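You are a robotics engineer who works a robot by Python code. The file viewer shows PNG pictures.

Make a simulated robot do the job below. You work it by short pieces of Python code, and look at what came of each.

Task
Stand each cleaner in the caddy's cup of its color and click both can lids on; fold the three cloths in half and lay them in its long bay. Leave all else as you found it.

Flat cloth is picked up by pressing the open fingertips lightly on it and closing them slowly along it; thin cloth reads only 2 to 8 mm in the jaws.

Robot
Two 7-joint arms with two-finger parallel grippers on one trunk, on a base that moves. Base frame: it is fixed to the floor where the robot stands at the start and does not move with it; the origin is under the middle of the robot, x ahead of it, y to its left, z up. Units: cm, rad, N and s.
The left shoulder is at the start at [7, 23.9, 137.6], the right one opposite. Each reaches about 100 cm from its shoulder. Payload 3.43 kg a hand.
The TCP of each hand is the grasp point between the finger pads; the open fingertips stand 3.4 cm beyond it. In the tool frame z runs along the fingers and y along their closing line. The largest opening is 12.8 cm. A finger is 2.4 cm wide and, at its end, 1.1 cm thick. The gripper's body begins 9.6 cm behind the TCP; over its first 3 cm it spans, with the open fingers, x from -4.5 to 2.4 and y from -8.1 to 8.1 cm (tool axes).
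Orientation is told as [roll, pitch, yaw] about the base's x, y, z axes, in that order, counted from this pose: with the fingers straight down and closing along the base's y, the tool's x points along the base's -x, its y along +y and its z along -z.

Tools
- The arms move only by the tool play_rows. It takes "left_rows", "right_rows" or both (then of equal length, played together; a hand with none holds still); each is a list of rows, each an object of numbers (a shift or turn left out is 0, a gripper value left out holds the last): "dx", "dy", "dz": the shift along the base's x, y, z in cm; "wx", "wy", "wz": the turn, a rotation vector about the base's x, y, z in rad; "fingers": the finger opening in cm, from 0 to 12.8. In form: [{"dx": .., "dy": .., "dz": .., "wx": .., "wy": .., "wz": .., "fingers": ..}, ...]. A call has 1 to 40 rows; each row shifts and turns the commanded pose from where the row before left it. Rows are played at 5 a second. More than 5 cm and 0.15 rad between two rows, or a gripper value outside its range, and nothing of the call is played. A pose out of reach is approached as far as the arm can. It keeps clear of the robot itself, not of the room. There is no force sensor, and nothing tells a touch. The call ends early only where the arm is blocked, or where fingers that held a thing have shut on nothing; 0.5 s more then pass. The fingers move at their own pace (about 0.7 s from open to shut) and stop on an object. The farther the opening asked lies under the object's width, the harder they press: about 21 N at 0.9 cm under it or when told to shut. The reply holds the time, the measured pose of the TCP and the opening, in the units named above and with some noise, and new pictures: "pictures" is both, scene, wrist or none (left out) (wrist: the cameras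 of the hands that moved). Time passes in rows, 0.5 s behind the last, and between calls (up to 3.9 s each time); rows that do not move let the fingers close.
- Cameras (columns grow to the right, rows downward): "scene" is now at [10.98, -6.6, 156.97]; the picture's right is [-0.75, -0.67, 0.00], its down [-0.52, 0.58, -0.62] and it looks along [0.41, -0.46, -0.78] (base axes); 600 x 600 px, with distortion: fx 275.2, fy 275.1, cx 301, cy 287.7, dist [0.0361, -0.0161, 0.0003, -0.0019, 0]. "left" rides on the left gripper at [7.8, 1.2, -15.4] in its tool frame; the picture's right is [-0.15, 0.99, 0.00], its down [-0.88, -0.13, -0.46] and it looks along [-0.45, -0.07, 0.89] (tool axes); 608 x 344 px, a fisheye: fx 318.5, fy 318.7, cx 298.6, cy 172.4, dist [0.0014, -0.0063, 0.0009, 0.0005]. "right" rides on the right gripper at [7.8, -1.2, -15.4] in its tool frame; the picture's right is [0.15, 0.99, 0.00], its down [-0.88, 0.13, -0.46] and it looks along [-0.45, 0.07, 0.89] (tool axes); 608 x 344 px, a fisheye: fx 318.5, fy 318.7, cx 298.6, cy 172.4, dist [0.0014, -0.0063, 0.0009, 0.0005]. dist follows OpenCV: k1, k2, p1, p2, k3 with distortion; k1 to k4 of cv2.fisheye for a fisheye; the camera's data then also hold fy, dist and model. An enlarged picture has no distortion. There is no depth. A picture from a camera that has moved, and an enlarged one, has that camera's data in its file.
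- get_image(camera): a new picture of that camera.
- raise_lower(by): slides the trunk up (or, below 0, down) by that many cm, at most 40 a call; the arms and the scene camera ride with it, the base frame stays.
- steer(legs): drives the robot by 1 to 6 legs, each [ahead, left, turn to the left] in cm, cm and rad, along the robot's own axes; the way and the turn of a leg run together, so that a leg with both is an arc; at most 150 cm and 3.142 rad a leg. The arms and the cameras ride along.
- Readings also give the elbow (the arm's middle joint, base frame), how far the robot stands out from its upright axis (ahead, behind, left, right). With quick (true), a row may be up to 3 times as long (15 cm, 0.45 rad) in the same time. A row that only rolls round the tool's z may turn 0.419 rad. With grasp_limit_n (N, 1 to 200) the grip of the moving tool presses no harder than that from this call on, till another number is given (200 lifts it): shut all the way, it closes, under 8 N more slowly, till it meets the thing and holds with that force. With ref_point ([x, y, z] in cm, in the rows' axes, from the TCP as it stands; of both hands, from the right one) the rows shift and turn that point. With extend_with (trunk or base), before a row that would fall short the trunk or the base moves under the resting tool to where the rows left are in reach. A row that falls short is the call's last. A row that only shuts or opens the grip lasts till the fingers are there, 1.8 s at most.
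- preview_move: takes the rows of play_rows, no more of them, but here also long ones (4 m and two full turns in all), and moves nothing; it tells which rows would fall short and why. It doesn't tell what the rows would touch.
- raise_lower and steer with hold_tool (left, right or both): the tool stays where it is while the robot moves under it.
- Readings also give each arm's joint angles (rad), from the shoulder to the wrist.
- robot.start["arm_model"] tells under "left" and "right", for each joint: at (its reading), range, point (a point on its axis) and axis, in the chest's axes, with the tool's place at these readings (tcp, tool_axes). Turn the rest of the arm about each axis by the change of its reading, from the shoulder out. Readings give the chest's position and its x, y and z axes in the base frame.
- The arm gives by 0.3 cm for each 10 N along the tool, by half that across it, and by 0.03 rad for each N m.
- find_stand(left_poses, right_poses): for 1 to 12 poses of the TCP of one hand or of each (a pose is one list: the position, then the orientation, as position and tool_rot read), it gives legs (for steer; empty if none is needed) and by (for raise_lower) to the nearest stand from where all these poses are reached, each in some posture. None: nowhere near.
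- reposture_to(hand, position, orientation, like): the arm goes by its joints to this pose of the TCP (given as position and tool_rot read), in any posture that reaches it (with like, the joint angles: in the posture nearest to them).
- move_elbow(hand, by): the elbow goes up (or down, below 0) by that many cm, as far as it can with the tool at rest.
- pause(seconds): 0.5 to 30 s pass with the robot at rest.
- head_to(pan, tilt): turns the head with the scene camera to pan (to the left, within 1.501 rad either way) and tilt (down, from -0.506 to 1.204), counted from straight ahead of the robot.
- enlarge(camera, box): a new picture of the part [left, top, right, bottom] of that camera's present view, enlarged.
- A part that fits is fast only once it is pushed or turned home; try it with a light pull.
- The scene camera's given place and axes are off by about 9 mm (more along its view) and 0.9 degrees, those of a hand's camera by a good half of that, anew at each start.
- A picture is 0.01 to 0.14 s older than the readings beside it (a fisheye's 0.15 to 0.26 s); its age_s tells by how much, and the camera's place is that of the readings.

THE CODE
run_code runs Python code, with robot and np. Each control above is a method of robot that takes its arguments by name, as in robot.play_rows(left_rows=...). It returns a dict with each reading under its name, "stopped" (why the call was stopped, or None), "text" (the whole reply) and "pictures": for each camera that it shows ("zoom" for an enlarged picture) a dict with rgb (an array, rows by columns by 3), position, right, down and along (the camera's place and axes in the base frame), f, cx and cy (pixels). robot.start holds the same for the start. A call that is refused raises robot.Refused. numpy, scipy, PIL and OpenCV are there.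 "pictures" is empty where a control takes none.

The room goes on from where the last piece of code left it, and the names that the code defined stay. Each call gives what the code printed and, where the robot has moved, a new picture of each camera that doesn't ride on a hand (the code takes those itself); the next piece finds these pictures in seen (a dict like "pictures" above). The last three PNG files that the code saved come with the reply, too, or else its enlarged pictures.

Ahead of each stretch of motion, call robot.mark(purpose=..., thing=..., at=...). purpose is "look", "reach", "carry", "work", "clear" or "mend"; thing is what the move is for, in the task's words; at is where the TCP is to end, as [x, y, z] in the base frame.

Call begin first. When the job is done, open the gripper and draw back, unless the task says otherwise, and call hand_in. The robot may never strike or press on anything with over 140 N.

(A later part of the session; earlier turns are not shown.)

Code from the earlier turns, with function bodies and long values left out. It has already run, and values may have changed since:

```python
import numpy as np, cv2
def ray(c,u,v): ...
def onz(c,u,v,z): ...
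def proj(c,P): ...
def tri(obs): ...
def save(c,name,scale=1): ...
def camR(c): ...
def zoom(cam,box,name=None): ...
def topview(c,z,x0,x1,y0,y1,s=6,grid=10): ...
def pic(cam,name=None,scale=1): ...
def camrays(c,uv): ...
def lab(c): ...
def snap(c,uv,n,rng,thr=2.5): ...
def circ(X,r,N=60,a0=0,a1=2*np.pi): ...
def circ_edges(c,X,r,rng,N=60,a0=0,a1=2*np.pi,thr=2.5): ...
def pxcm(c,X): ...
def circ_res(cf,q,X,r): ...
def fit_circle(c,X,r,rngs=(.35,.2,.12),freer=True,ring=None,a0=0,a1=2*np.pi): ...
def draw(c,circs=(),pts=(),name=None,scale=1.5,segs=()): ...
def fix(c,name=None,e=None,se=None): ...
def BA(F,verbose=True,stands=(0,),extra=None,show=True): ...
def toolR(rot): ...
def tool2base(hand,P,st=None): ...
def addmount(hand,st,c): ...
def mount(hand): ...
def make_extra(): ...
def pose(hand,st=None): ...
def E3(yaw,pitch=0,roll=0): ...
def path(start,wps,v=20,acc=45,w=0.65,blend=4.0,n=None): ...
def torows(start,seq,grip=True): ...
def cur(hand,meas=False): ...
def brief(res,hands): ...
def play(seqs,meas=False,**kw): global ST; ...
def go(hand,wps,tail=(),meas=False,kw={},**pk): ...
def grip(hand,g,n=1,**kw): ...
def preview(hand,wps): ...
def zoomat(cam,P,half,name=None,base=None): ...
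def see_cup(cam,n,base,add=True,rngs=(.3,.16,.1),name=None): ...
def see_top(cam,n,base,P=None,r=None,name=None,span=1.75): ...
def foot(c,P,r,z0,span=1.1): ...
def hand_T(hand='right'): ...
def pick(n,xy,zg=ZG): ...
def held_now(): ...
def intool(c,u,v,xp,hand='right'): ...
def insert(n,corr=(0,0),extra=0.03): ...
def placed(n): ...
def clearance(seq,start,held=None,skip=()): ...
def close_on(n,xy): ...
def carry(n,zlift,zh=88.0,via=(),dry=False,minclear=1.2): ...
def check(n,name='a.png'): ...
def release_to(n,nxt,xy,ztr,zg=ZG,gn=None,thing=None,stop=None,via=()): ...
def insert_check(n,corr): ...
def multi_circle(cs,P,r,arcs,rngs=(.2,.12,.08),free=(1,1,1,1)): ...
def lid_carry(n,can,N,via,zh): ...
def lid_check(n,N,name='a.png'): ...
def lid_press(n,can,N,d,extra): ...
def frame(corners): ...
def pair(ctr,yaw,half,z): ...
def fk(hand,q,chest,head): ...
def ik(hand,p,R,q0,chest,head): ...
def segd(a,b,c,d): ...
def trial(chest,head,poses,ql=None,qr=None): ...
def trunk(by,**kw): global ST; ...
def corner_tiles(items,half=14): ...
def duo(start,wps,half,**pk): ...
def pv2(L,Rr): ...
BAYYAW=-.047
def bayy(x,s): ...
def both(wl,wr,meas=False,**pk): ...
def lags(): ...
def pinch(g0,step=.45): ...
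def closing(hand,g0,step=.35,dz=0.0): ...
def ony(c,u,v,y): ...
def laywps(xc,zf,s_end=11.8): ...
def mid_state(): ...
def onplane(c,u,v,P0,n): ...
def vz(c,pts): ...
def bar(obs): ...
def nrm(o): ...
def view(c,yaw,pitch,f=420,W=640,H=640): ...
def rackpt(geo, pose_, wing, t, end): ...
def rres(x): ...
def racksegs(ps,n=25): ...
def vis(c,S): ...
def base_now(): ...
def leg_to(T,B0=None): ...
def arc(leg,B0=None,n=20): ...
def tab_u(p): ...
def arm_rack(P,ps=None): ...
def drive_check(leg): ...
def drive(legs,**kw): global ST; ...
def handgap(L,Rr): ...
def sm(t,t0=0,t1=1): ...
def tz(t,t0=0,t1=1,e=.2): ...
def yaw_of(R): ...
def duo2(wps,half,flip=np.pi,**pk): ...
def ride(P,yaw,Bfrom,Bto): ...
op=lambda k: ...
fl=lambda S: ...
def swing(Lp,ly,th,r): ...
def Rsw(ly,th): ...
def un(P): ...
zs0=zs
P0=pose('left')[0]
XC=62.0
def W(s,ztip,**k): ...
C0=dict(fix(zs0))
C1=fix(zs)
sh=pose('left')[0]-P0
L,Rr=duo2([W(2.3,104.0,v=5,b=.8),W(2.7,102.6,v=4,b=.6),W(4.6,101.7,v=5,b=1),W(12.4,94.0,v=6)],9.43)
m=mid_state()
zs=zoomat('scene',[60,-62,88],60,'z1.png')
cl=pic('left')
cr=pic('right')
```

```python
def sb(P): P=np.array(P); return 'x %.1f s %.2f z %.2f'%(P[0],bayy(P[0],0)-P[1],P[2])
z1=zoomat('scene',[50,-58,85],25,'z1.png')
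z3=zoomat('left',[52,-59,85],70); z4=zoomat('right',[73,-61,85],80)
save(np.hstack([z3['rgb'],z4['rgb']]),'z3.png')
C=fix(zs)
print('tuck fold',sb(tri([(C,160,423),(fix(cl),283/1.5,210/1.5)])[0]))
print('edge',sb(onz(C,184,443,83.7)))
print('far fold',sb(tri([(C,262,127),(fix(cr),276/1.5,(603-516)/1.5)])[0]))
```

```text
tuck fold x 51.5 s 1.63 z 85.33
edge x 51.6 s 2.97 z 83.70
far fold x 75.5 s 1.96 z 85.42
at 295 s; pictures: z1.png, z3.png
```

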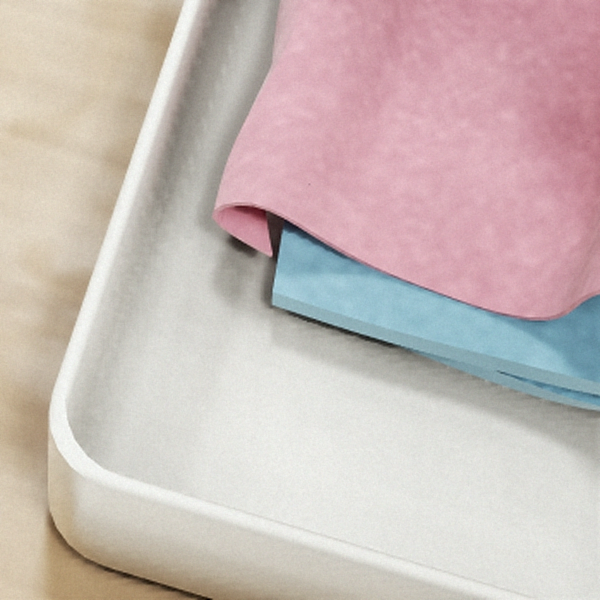

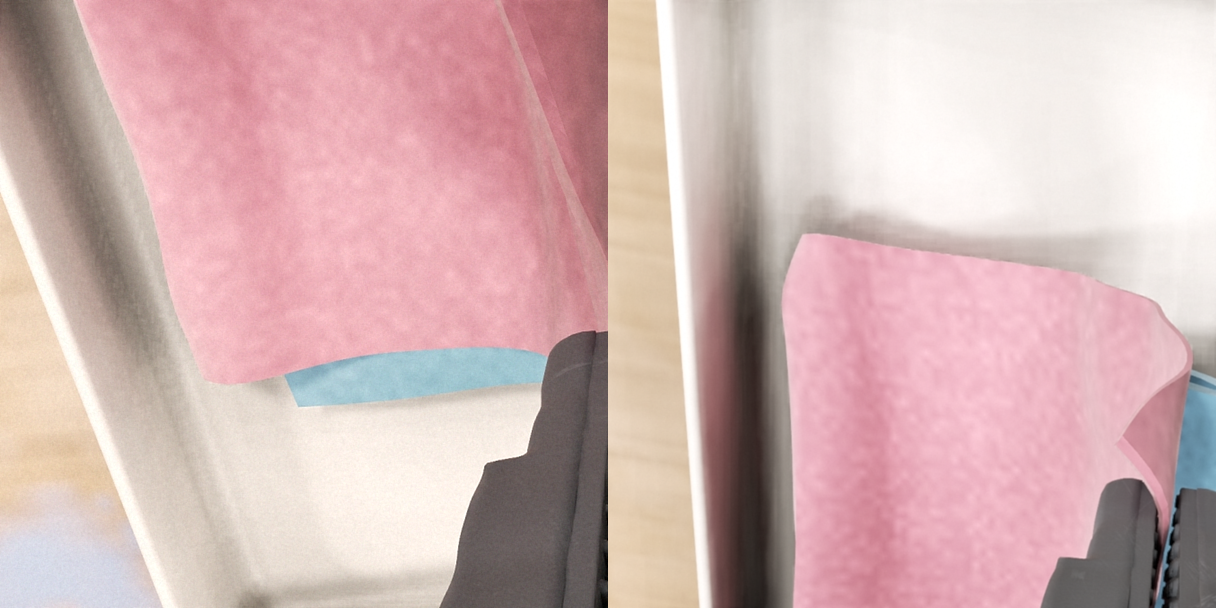

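```python
XC=62.4
L,Rr=duo2([W(11.3,99.4,v=4)],9.43)
robot.mark(purpose='mend',thing='pink cloth',at=[float(x) for x in Rr[-1][0]])
play({'left':L,'right':Rr})
zs=zoomat('scene',[56,-60,88],50,'z1.png')
z3=zoomat('left',[54,-59,85],80); z4=zoomat('right',[73,-61,85],80)
save(np.hstack([z3['rgb'],z4['rgb']]),'z3.png')
```

```text
left [ 52.97 -65.32 102.86] [-0.002, 0.0, 3.096] gap 0.27 | cmd [ 52.98 -65.44 102.8 ] | elbow [41.0, -33.6, 129.0] q [1.45, -0.04, -1.63, 1.53, -1.69, 1.52, 1.28]
right [ 71.81 -66.19 102.9 ] [0.002, 0.0, 3.1] gap 0.32 | cmd [ 71.82 -66.32 102.8 ] | elbow [52.3, -94.2, 127.6] q [1.39, 0.52, -1.45, 1.35, 1.4, -1.57, -2.02]
t 296.9 chest [-1.39, -64.38, 134.23] stopped None
at 297 s; pictures: scene, z1.png, z3.png
```

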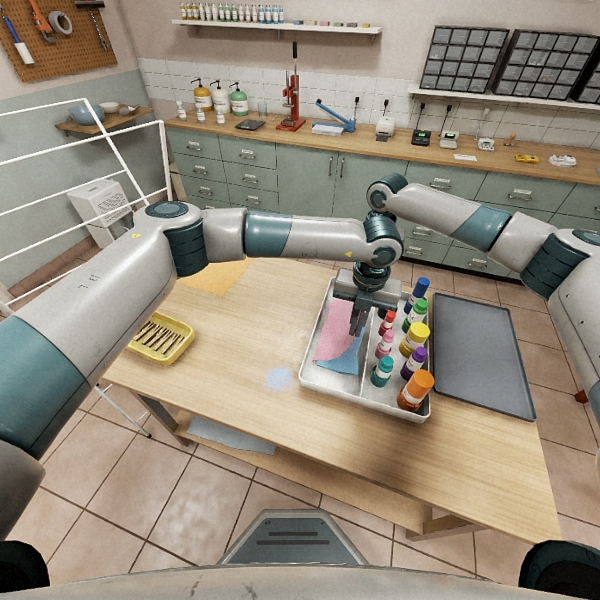

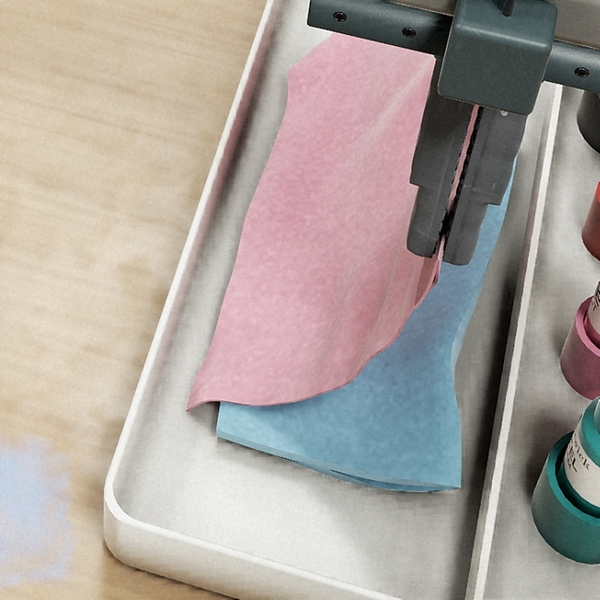

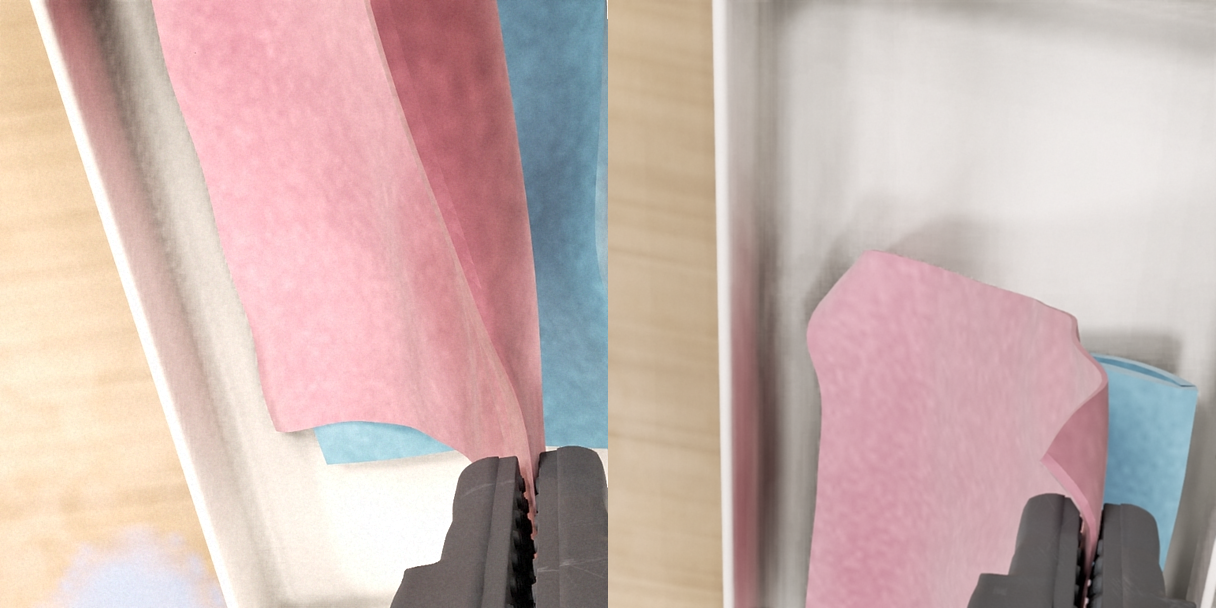

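```python
z1=zoomat('scene',[72,-59,85],25,'z1.png')
C=fix(zs); A=fix(z3); B=fix(z4)
print('near corner',sb(tri([(C,186,411),(A,277,431)])[0]))
print('far a',sb(tri([(C,288,70),(B,200,322)])[0]))
print('far b',sb(tri([(C,333,35),(B,260,252)])[0]))
z4=zoomat('right',[74,-59,85],40,'z3.png')
```

```text
near corner x 51.3 s 1.73 z 83.79
far a x 73.2 s 1.56 z 84.57
far b x 75.6 s 3.54 z 85.46
at 297 s; pictures: z1.png, z3.png
```

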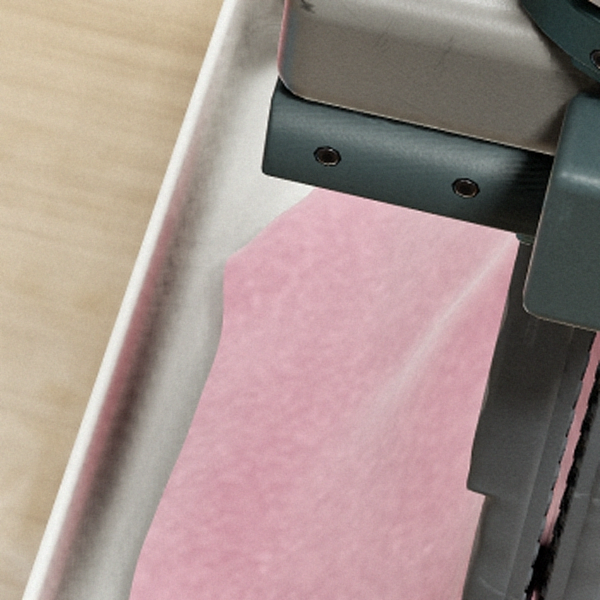

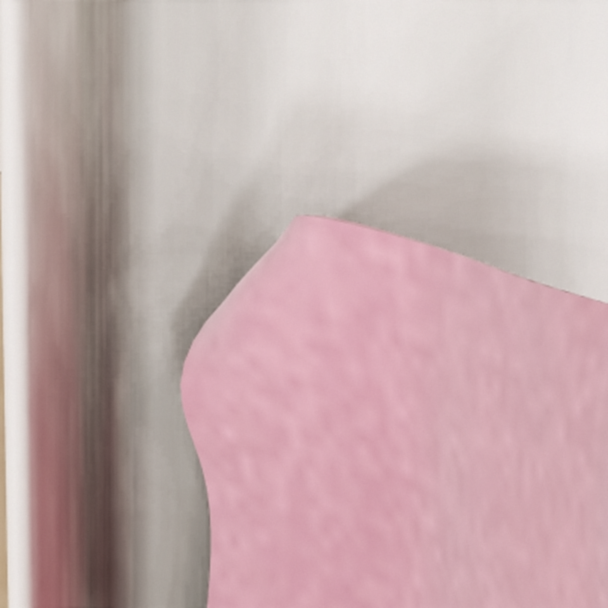

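```python
pl,Rl,_=cur('left'); pr,Rr_,_=cur('right')
robot.mark(purpose='mend',thing='pink cloth',at=[float(x) for x in pr+[0,-.7,1.6]])
both([dict(p=pl+[0.1,-.6,.6],R=Rl,g=0,v=3)],[dict(p=pr+[0,-.7,1.6],R=Rr_,g=0,v=3)])
zs=zoomat('scene',[58,-60,88],50,'z1.png')
z3=zoomat('left',[54,-59,85],80); z4=zoomat('right',[73,-61,85],70)
save(np.hstack([z3['rgb'],z4['rgb']]),'z3.png')
```

```text
left [ 53.07 -65.91 103.39] [-0.002, 0.0, 3.096] gap 0.27 | cmd [ 53.08 -66.04 103.4 ] | elbow [41.1, -34.1, 129.3] q [1.46, -0.05, -1.62, 1.52, -1.69, 1.52, 1.28]
right [ 71.84 -66.9  104.39] [0.002, 0.0, 3.1] gap 0.32 | cmd [ 71.82 -67.02 104.4 ] | elbow [52.3, -94.9, 128.3] q [1.4, 0.54, -1.44, 1.37, 1.42, -1.59, -2.03]
t 298.0 chest [-1.39, -64.4, 134.23] stopped None
at 298 s; pictures: scene, z1.png, z3.png
```

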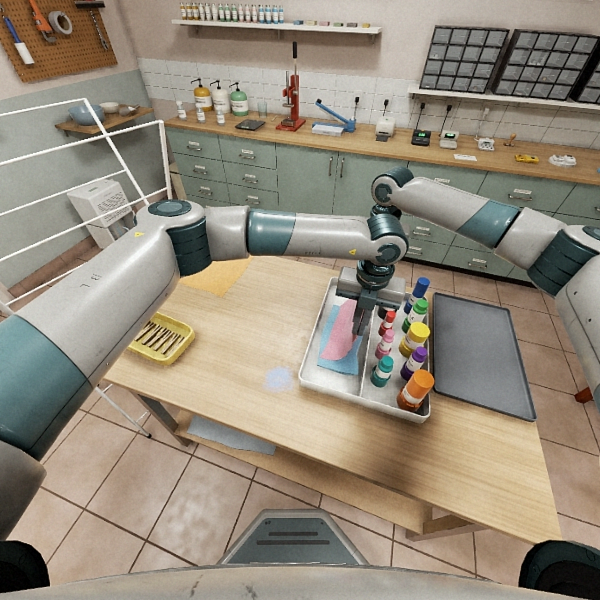

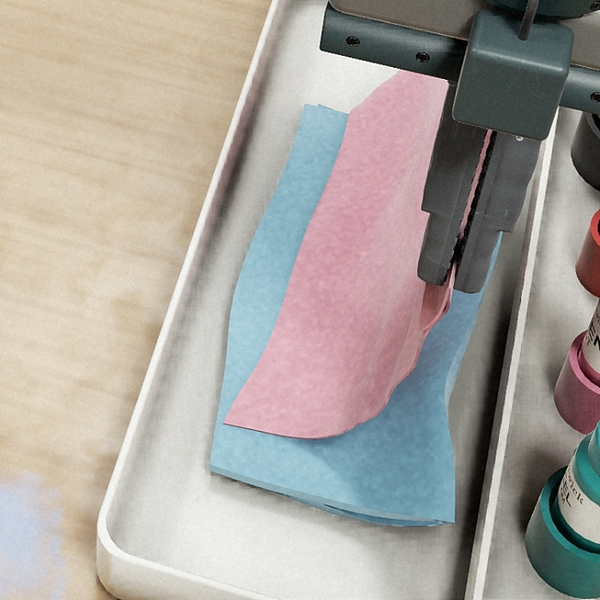

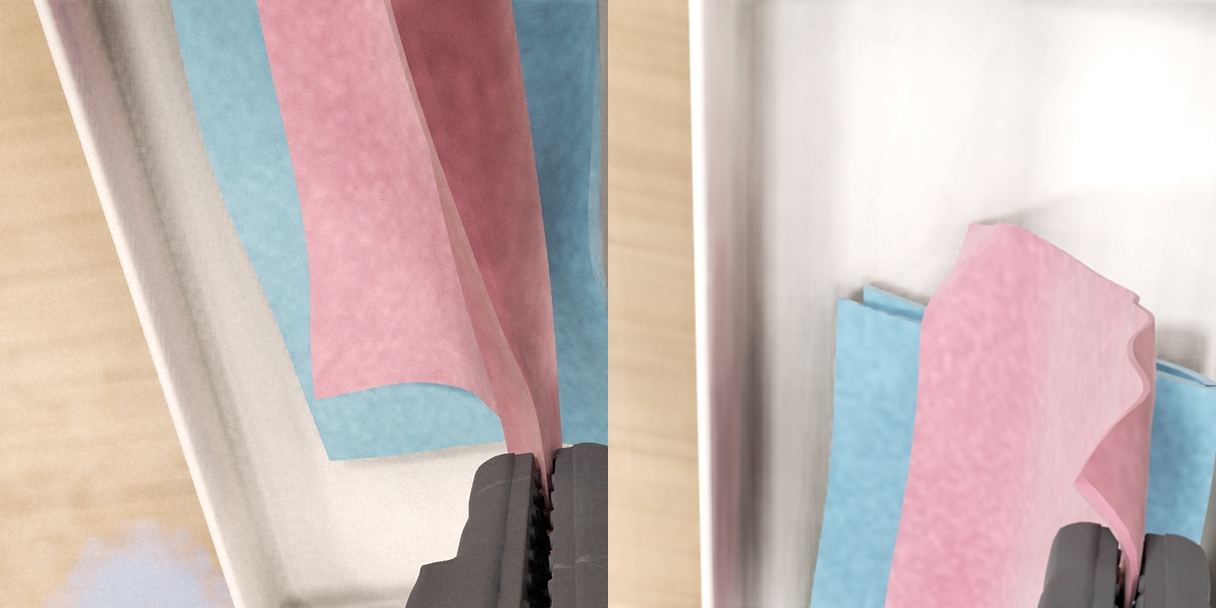

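```python
pl,Rl,_=cur('left'); pr,Rr_,_=cur('right')
XC=60.7
wps=[W(7.0,103.4,v=7,b=1.5),W(0.9,103.7,v=6,b=.3),W(2.4,102.55,v=3,b=.6),W(5.0,102.15,v=3.5,b=.8),W(7.3,101.2,v=3.5)]
m=mid_state(); s_=path(m,wps); L=[];Rr=[]; dz0=(pr[2]-pl[2])/2
for i,(p,R,g) in enumerate(s_):
    d=R.apply([9.43,0,0]); dz=np.array([0,0,dz0*max(0,1-(i+1)/5)])
    L.append((p-d-dz,R*E3(np.pi),0.)); Rr.append((p+d+dz,R*E3(np.pi),0.))
print(len(L),pv2(L,Rr))
robot.mark(purpose='mend',thing='pink cloth',at=[float(x) for x in Rr[-1][0]])
play({'left':L,'right':Rr})
zs=zoomat('scene',[58,-60,88],50,'z1.png')
z3=zoomat('left',[54,-59,85],80); z4=zoomat('right',[73,-61,85],70)
save(np.hstack([z3['rgb'],z4['rgb']]),'z3.png')
```

```text
21 every row is in reach
left [ 51.3  -61.2  104.67] [0.0, 0.0, 3.093] gap 0.27 | cmd [ 51.28 -61.36 104.6 ] | elbow [40.2, -29.1, 129.9] q [1.47, 0.07, -1.6, 1.67, -1.68, 1.54, 1.3]
right [ 70.14 -62.14 104.71] [0.002, 0.0, 3.091] gap 0.32 | cmd [ 70.12 -62.24 104.6 ] | elbow [52.8, -91.5, 128.1] q [1.4, 0.46, -1.43, 1.37, 1.41, -1.6, -1.94]
t 302.9 chest [-1.39, -64.37, 134.24] stopped None
at 303 s; pictures: scene, z1.png, z3.png
```

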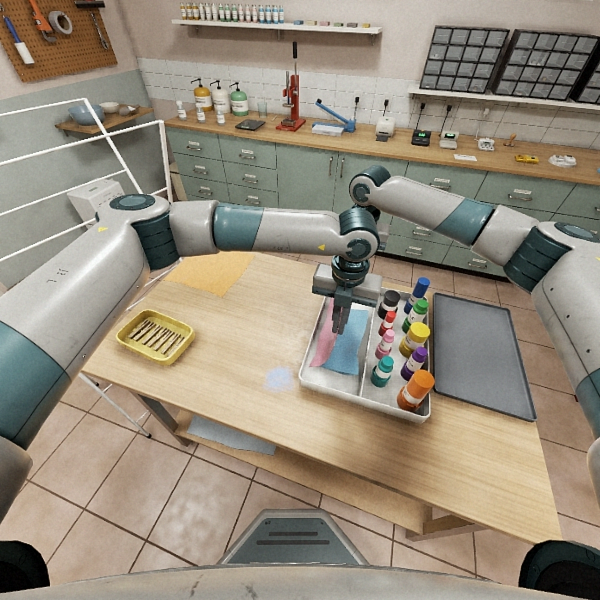

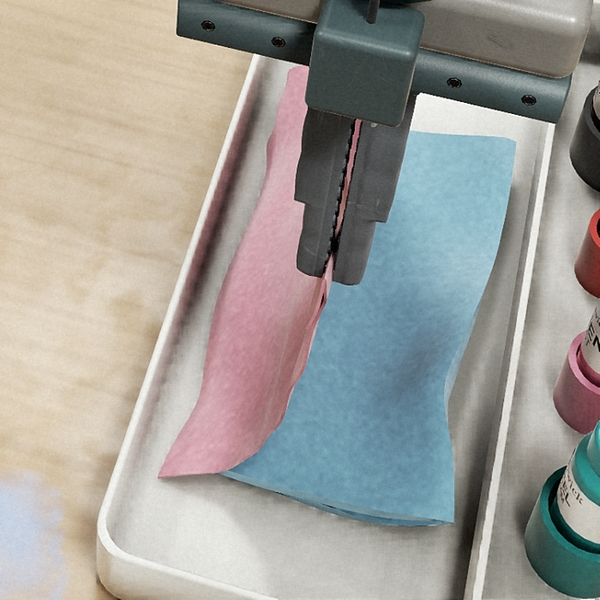

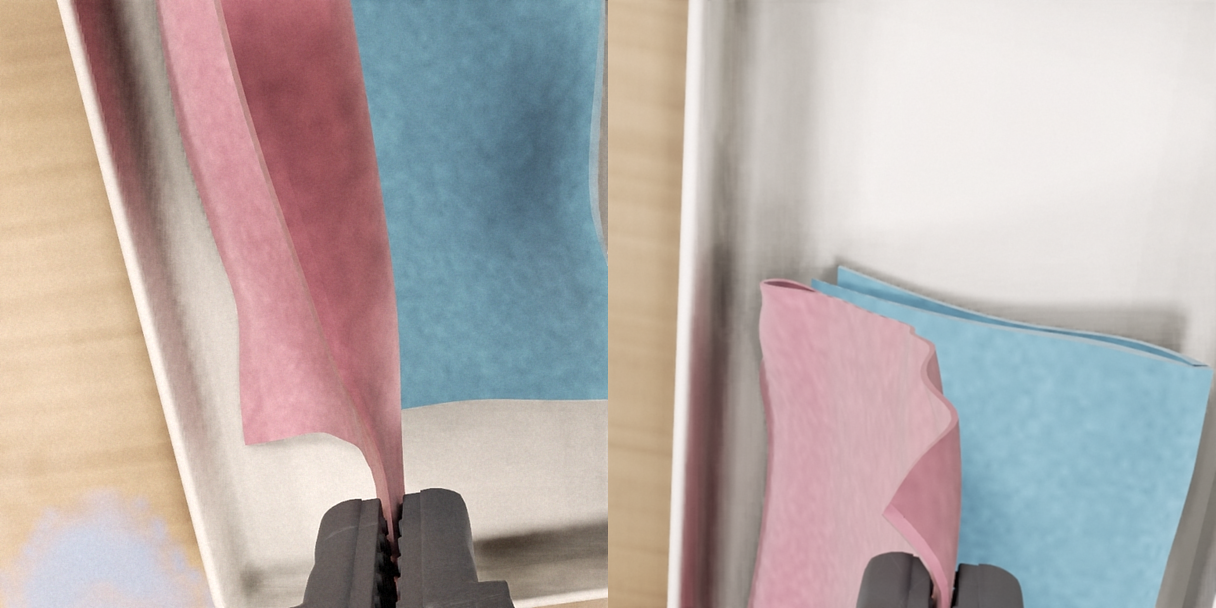

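```python
C=fix(zs); A=fix(z3); B=fix(z4)
print('near corner',sb(tri([(C,158,478),(A,245,443)])[0]))
print('far fold',sb(tri([(C,290,69),(B,154,286)])[0]))
print('far tip',sb(onz(B,208,291,83.8)))
L,Rr=duo2([W(9.5,100.6,v=4,b=1),W(11.6,99.3,v=3)],9.43)
robot.mark(purpose='work',thing='pink cloth',at=[float(x) for x in Rr[-1][0]])
play({'left':L,'right':Rr})
zs=zoomat('scene',[58,-60,88],50,'z1.png')
z3=zoomat('left',[54,-59,85],80); z4=zoomat('right',[73,-61,85],70)
save(np.hstack([z3['rgb'],z4['rgb']]),'z3.png')
```

```text
near corner x 49.4 s 1.18 z 83.67
far fold x 73.8 s 1.70 z 86.98
far tip x 73.4 s 2.82 z 83.80
left [ 51.27 -65.53 102.78] [0.0, 0.0, 3.093] gap 0.27 | cmd [ 51.28 -65.66 102.7 ] | elbow [40.9, -33.2, 128.7] q [1.44, -0.03, -1.62, 1.59, -1.7, 1.52, 1.32]
right [ 70.14 -66.46 102.76] [0.002, -0.002, 3.091] gap 0.32 | cmd [ 70.12 -66.54 102.7 ] | elbow [52.0, -95.3, 127.4] q [1.38, 0.55, -1.45, 1.43, 1.4, -1.57, -1.97]
t 305.1 chest [-1.39, -64.42, 134.21] stopped None
at 306 s; pictures: scene, z1.png, z3.png
```

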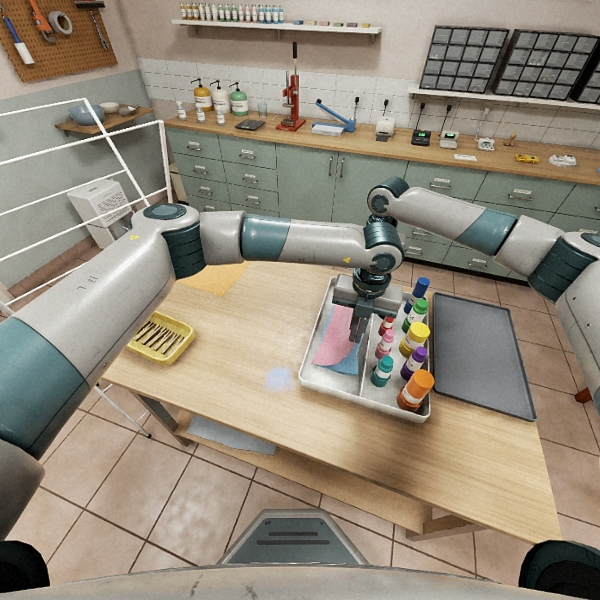

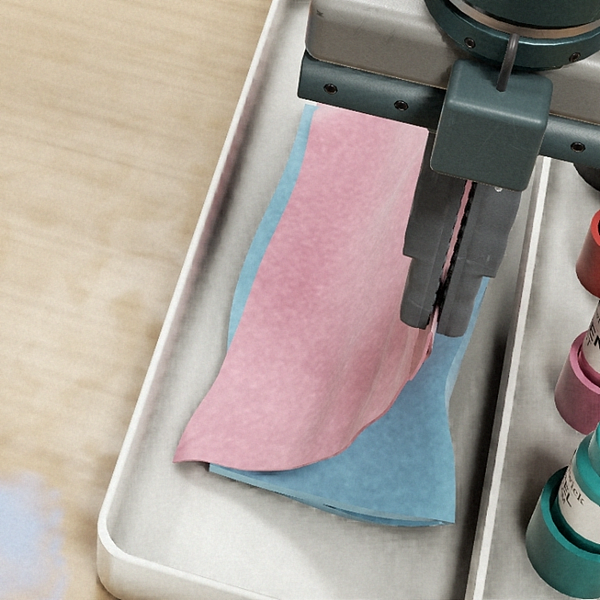

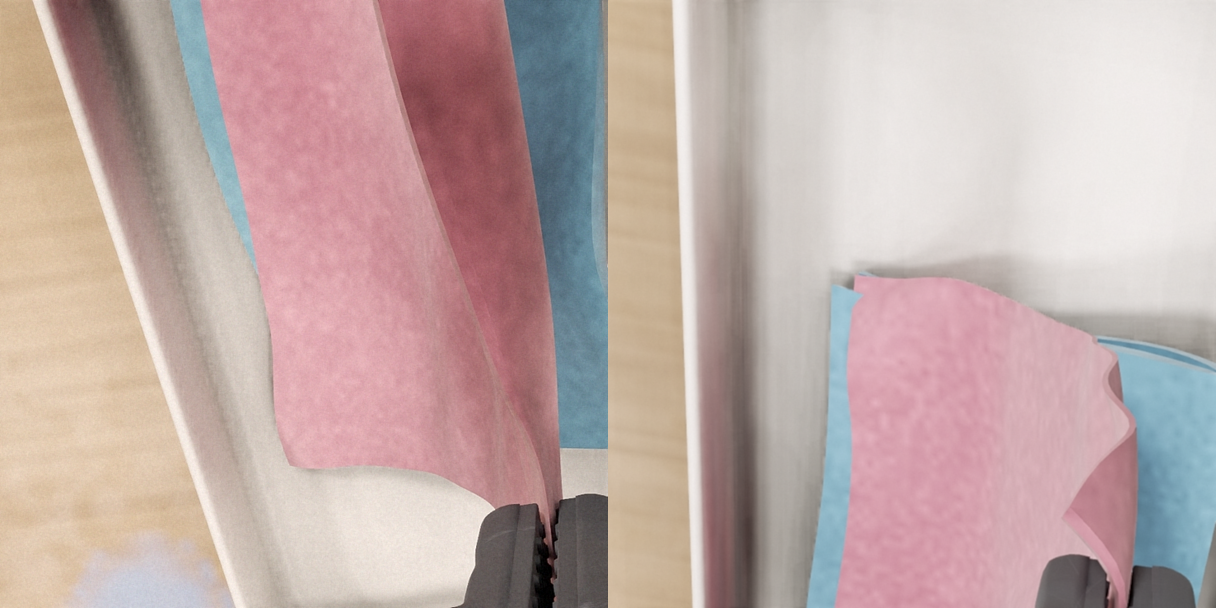

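```python
C=fix(zs); A=fix(z3); B=fix(z4)
print('near corner',sb(tri([(C,172,461),(A,289,465)])[0]))
for uv in ((228,352),(262,262),(295,185)): print('edge',sb(onz(C,*uv,84.6)))
print('far corner',sb(onz(B,246,276,84.3)),sb(onz(B,246,276,84.8)))
z1=zoomat('scene',[49.5,-65,99],25,'z1.png'); z2=zoomat('right',[72,-66,99],40,'z2.png')
```

```text
near corner x 50.3 s 1.63 z 83.93
edge x 56.5 s 2.67 z 84.60
edge x 62.2 s 3.03 z 84.60
edge x 67.7 s 3.56 z 84.60
far corner x 74.1 s 3.36 z 84.30 x 74.1 s 3.47 z 84.80
at 306 s; pictures: z1.png, z2.png
```

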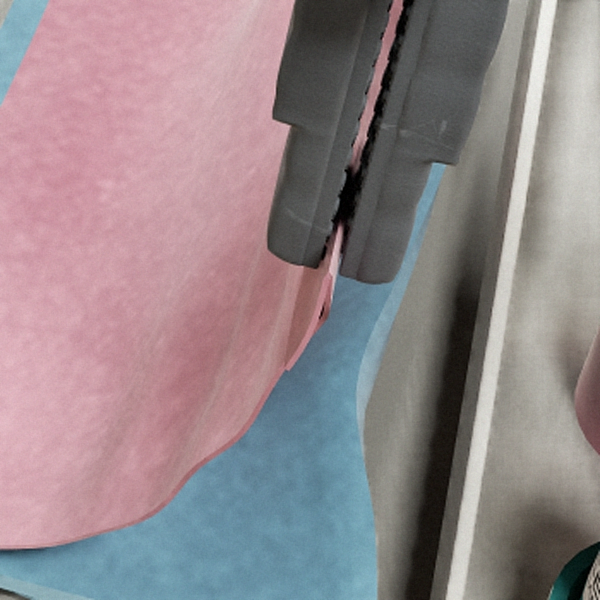

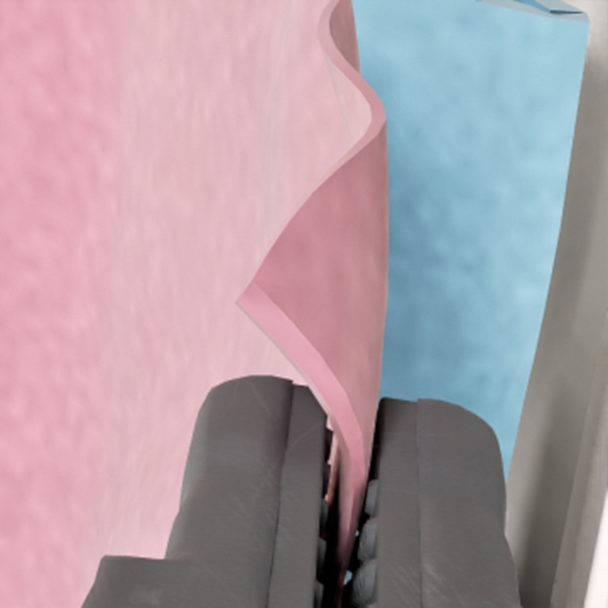

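```python
def W2(xc,s,ztip,dy=0,**k): return dict(p=[xc,bayy(xc,s),ztip+3.4],R=E3(BAYYAW+dy),g=0,**k)
wps=[W2(61.4,12.4,96.0,-.02,v=6,b=1.5),W2(62.0,12.4,92.8,-.04,v=6,b=1.5),W2(62.3,10.2,90.4,-.07,v=6,b=1.5),W2(62.3,7.4,88.3,-.09,v=5,b=1),W2(62.3,6.5,86.7,-.09,v=3)]
L,Rr=duo2(wps,9.43)
print(len(L),pv2(L,Rr)); print('clear',clearance(L,cur('left')),clearance(Rr,cur('right')))
robot.mark(purpose='work',thing='pink cloth',at=[float(x) for x in Rr[-1][0]])
play({'left':L,'right':Rr})
zs=zoomat('scene',[53,-61,86],32,'z1.png')
z3=zoomat('left',[56,-61,85.5],110); z4=zoomat('right',[73,-63,85.5],100)
save(np.hstack([z3['rgb'],z4['rgb']]),'z3.png')
```

```text
16 every row is in reach
clear [(5.39, 'teal'), (7.58, 'cup_teal'), (7.81, 'pink'), (9.25, 'cup_pink')] [(4.91, 'black'), (5.94, 'red'), (6.7, 'cup_black'), (7.74, 'cup_red')]
left [ 52.94 -59.61  90.15] [-0.002, -0.002, 3.009] gap 0.27 | cmd [ 52.96 -59.79  90.1 ] | elbow [38.7, -29.8, 121.8] q [1.29, 0.06, -1.75, 1.5, -1.84, 1.36, 1.11]
right [ 71.59 -62.22  90.2 ] [0.002, 0.002, 3.004] gap 0.31 | cmd [ 71.64 -62.36  90.1 ] | elbow [51.4, -89.0, 121.0] q [1.24, 0.39, -1.5, 1.16, 1.3, -1.39, -1.97]
t 309.3 chest [-1.4, -64.33, 134.18] stopped None
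at 309 s; pictures: scene, z1.png, z3.png
```

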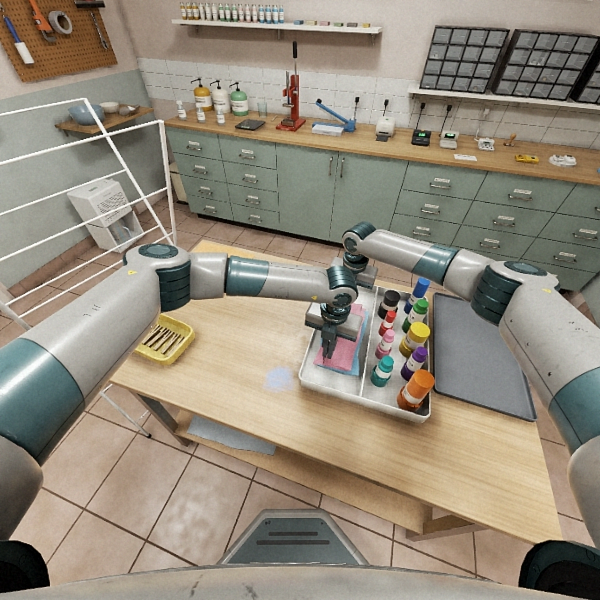

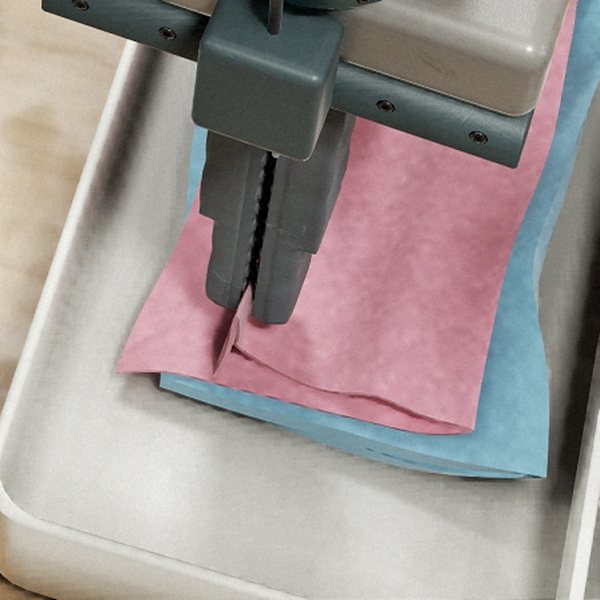

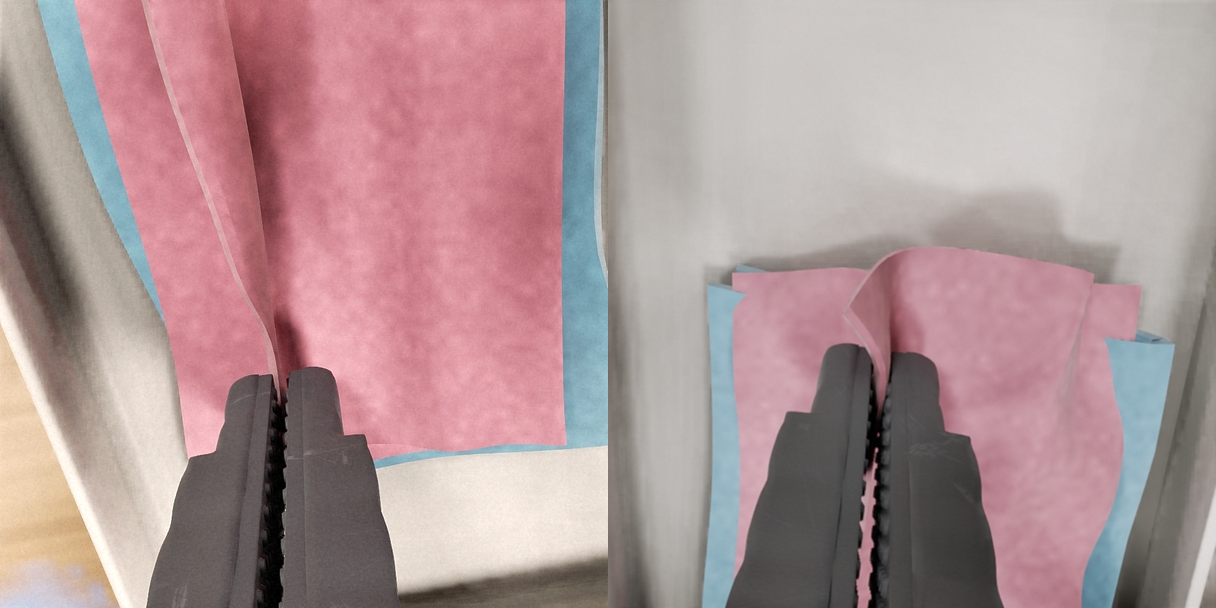

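```python
C=fix(zs); A=fix(z3); B=fix(z4)
print('near fold',sb(tri([(C,475,431),(A,566,444)])[0]))
print('near corner',sb(onz(C,116,372,83.9)))
for z in (84.7,85.2,85.7,86.2): print('TL',sb(onz(C,214,381,z)))
print('far corner',sb(onz(B,125,273,84.4)),'far fold',sb(onz(B,533,286,85)),'pleat',sb(onz(B,485,273,86)))
print('mid fold',sb(onz(A,565,100,86)))
```

```text
near fold x 49.9 s 12.59 z 86.38
near corner x 50.4 s 1.98 z 83.90
TL x 50.5 s 4.94 z 84.70
TL x 50.2 s 4.97 z 85.20
TL x 49.9 s 5.00 z 85.70
TL x 49.6 s 5.03 z 86.20
far corner x 74.0 s 3.40 z 84.40 far fold x 73.9 s 13.64 z 85.00 pleat x 74.5 s 12.14 z 86.00
mid fold x 58.0 s 13.21 z 86.00
at 309 s; pictures: none, as the robot has not moved
```

```python
L,Rr=duo2([W2(62.3,6.95,84.9,-.09,v=3)],9.43)
robot.mark(purpose='work',thing='pink cloth',at=[float(x) for x in Rr[-1][0]])
play({'left':L,'right':Rr}); lags()
zs=zoomat('scene',[53,-61,86],32,'z1.png')
z3=zoomat('left',[56,-61,85.5],110); z4=zoomat('right',[73,-63,85.5],100)
save(np.hstack([z3['rgb'],z4['rgb']]),'z3.png')
```

```text
left [ 52.92 -60.1   88.83] [-0.002, 0.0, 3.007] gap 0.28 | cmd [ 52.96 -60.24  88.3 ] | elbow [38.6, -30.5, 121.0] q [1.27, 0.04, -1.76, 1.47, -1.86, 1.35, 1.1]
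right [ 71.6  -62.62  88.55] [0.0, 0.002, 3.004] gap 0.32 | cmd [ 71.64 -62.81  88.3 ] | elbow [51.1, -88.8, 120.1] q [1.21, 0.38, -1.5, 1.13, 1.29, -1.36, -1.99]
t 310.5 chest [-1.57, -64.31, 134.21] stopped None
lag {'left': [-0.04, 0.14, 0.53], 'right': [-0.04, 0.19, 0.25]}
at 310 s; pictures: scene, z1.png, z3.png
```

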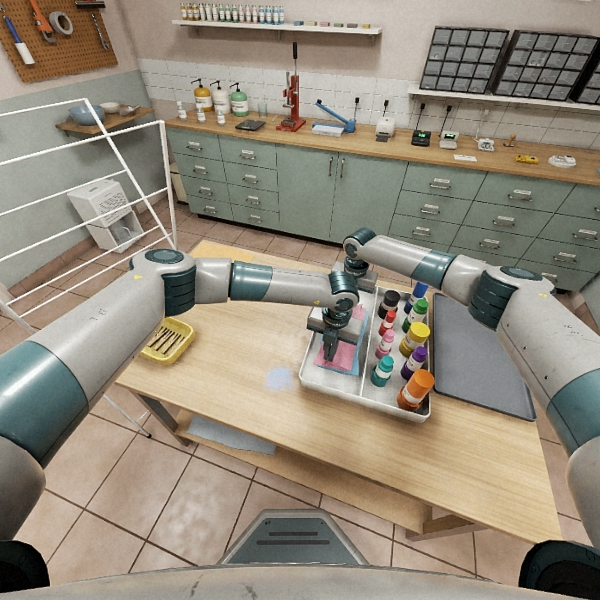

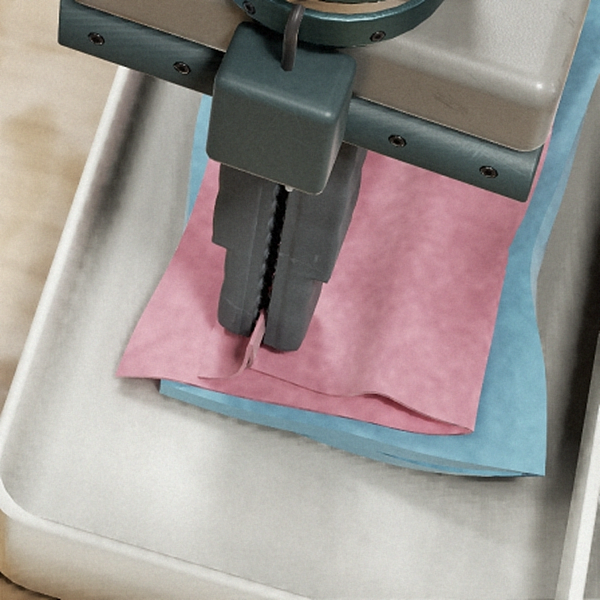

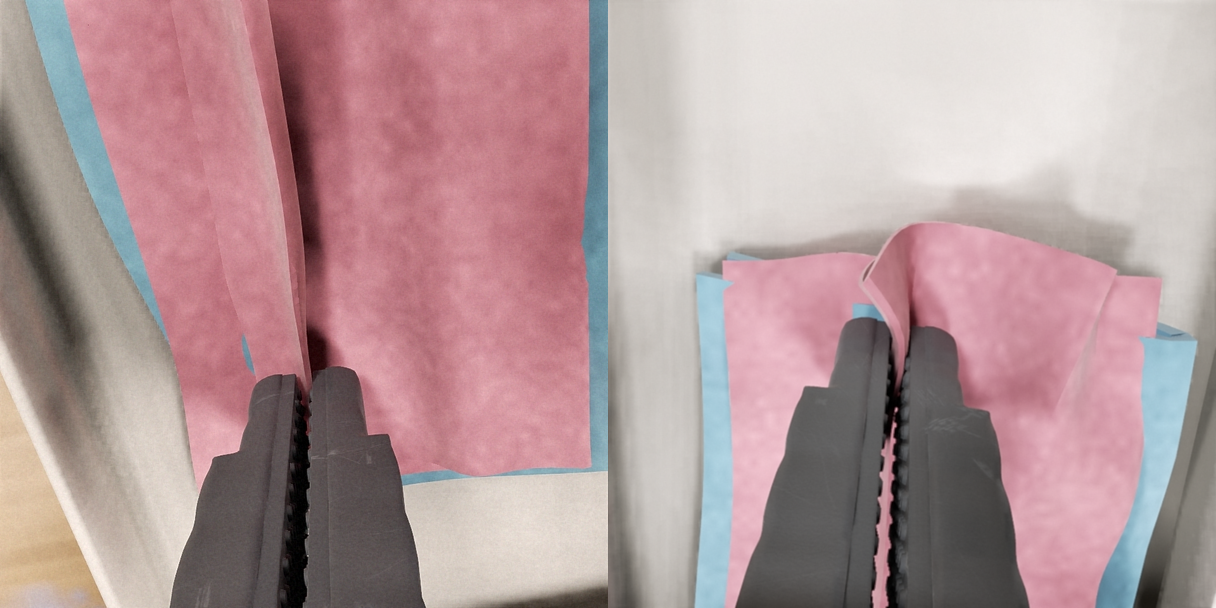

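```python
pl,Rl,_=cur('left'); pr,Rr_,_=cur('right')
nl=np.array([-np.sin(BAYYAW-.09),np.cos(BAYYAW-.09),0])
gs=[0,1.3,1.9,2.5,3.1,3.7]
sl=[(np.r_[(pl+nl*max(0,g-.3)/2*.9)[:2],88.78-.03*i],Rl,g) for i,g in enumerate(gs)]
sr=[(np.r_[(pr+nl*max(0,g*1.08-.3)/2*.9)[:2],88.55-.02*i],Rr_,g*1.08) for i,g in enumerate(gs)]
robot.mark(purpose='work',thing='pink cloth',at=[float(x) for x in sr[-1][0]])
play({'left':sl,'right':sr}); lags()
zs=zoomat('scene',[53,-61,86],32,'z1.png')
z3=zoomat('left',[56,-61,85.5],110); z4=zoomat('right',[73,-63,85.5],100)
save(np.hstack([z3['rgb'],z4['rgb']]),'z3.png')
```

```text
left [ 53.16 -58.6   88.65] [-0.004, -0.005, 3.005] gap 3.68 | cmd [ 53.17 -58.72  88.63] | elbow [38.5, -29.4, 121.6] q [1.29, 0.07, -1.78, 1.48, -1.84, 1.33, 1.08]
right [ 71.86 -61.12  88.54] [0.0, -0.004, 3.004] gap 3.99 | cmd [ 71.87 -61.16  88.45] | elbow [51.2, -87.2, 120.1] q [1.22, 0.35, -1.5, 1.09, 1.3, -1.37, -2.0]
t 312.0 chest [-1.41, -64.31, 134.22] stopped None
lag {'left': [-0.01, 0.12, 0.02], 'right': [-0.01, 0.04, 0.09]}
at 312 s; pictures: scene, z1.png, z3.png
```

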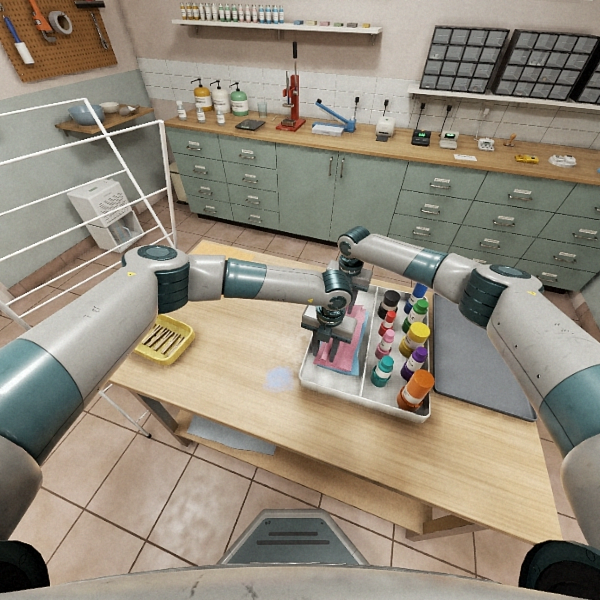

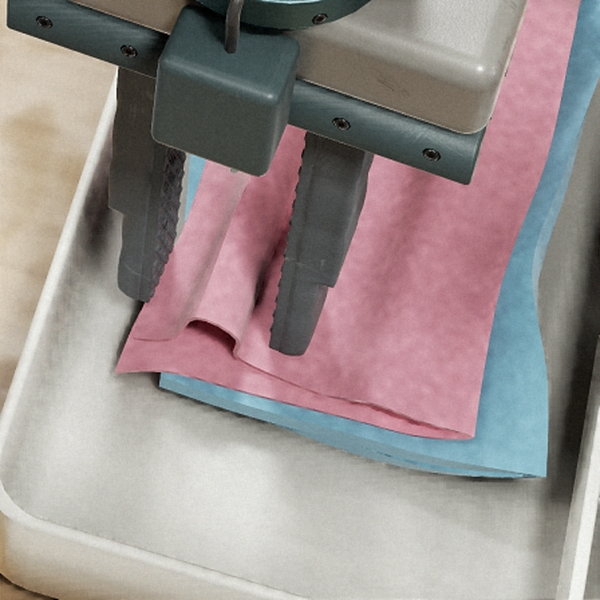

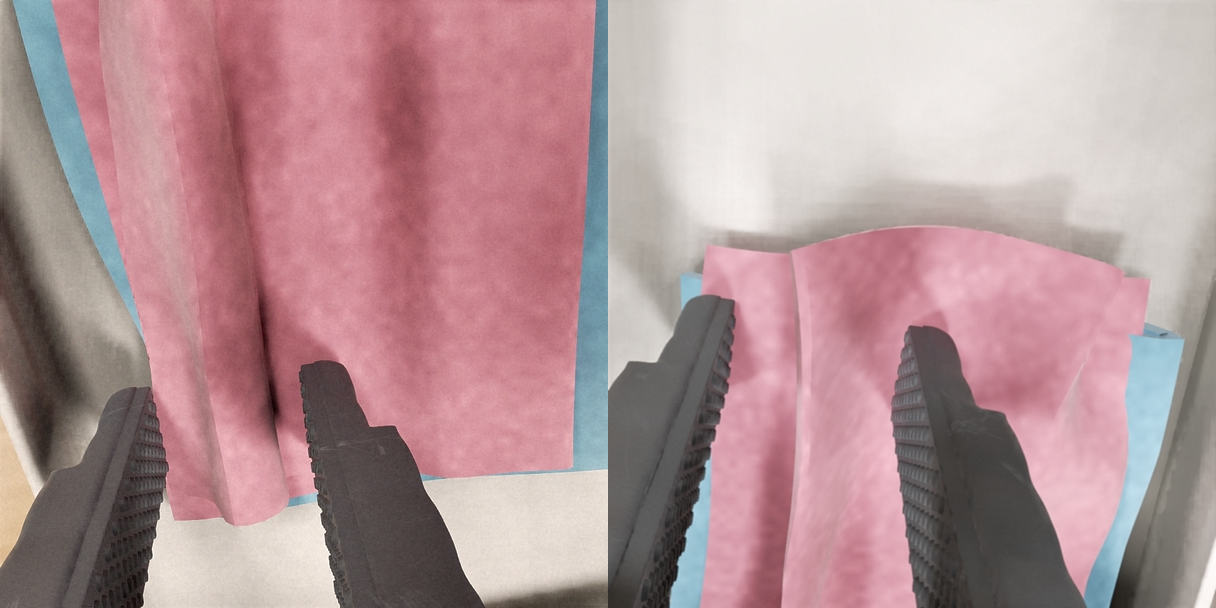

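```python
z4=zoomat('right',[73.5,-61,85.5],40); z5=zoomat('right',[73.5,-67,85.5],40)
save(np.hstack([z4['rgb'],z5['rgb']]),'z3.png')
cs=pic('scene','scene.png',1.5)
```

```text
at 312 s; pictures: z3.png, scene.png
```

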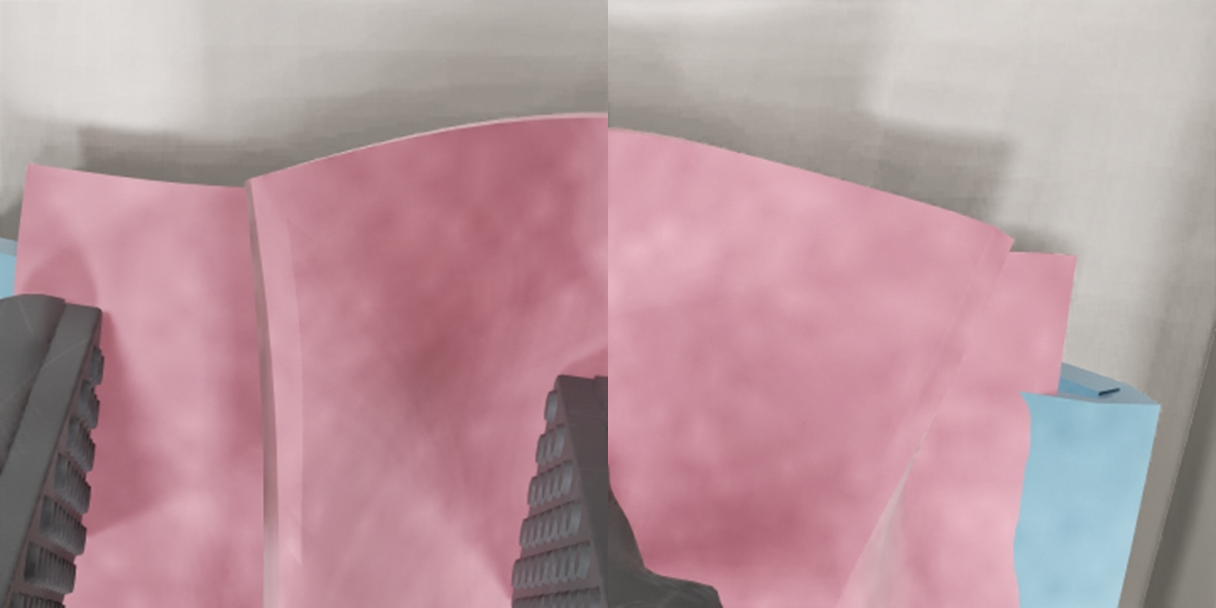

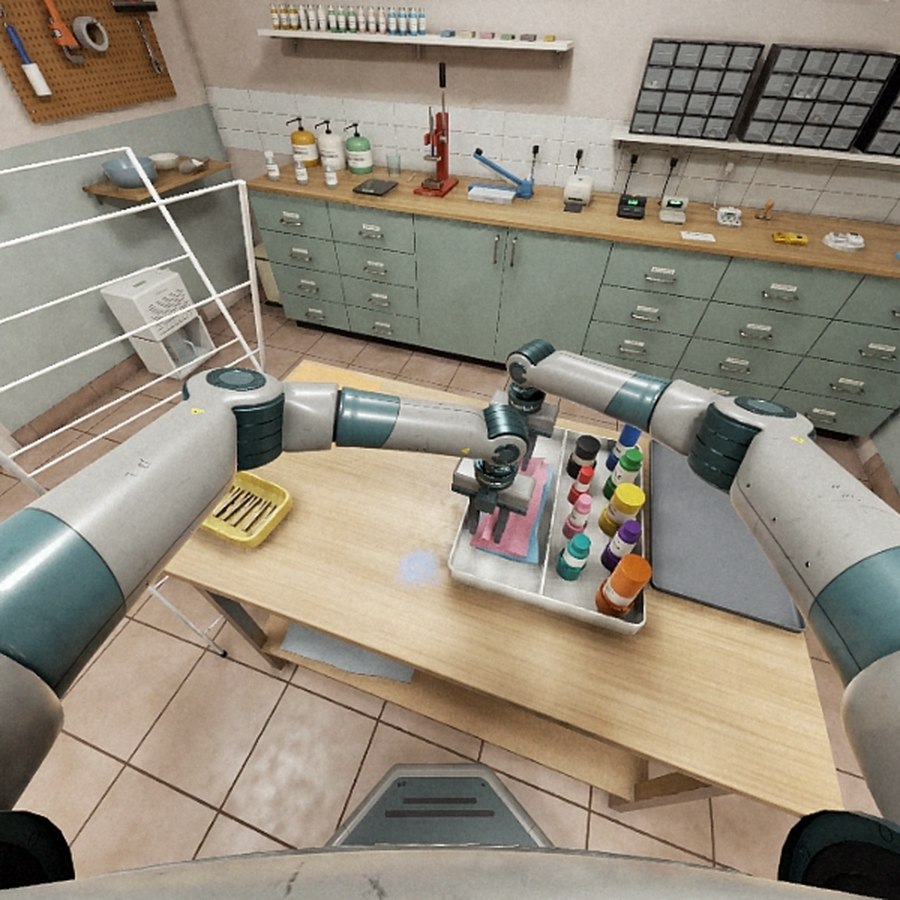

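```python
pl,Rl,gl=cur('left'); pr,Rr_,gr=cur('right')
robot.mark(purpose='clear',thing='pink cloth',at=[72,-61,108])
both([dict(p=pl+[0,-.1,4],R=Rl,g=gl,v=8,b=2),dict(p=[53,-45,110],R=E3(2.8),g=gl,v=18)],[dict(p=pr+[0,0,4],R=Rr_,g=gr,v=8,b=2),dict(p=[70,-62,110],R=Rr_,g=gr,v=18)])
zs=zoomat('scene',[60,-62,85.5],45,'z1.png')
z4=zoomat('right',[72,-63,85.5],70,'z2.png')
```

```text
left [ 52.99 -44.79 110.08] [0.0, 0.0, 2.803] gap 3.68 | cmd [ 53. -45. 110.] | elbow [34.7, -16.0, 134.8] q [1.59, 0.4, -1.6, 1.78, -1.57, 1.54, 0.78]
right [ 70.01 -61.9  110.09] [0.0, -0.004, 3.004] gap 3.99 | cmd [ 70. -62. 110.] | elbow [53.1, -91.5, 130.7] q [1.47, 0.46, -1.39, 1.38, 1.45, -1.68, -1.84]
t 315.1 chest [-1.41, -64.27, 134.24] stopped None
at 315 s; pictures: scene, z1.png, z2.png
```

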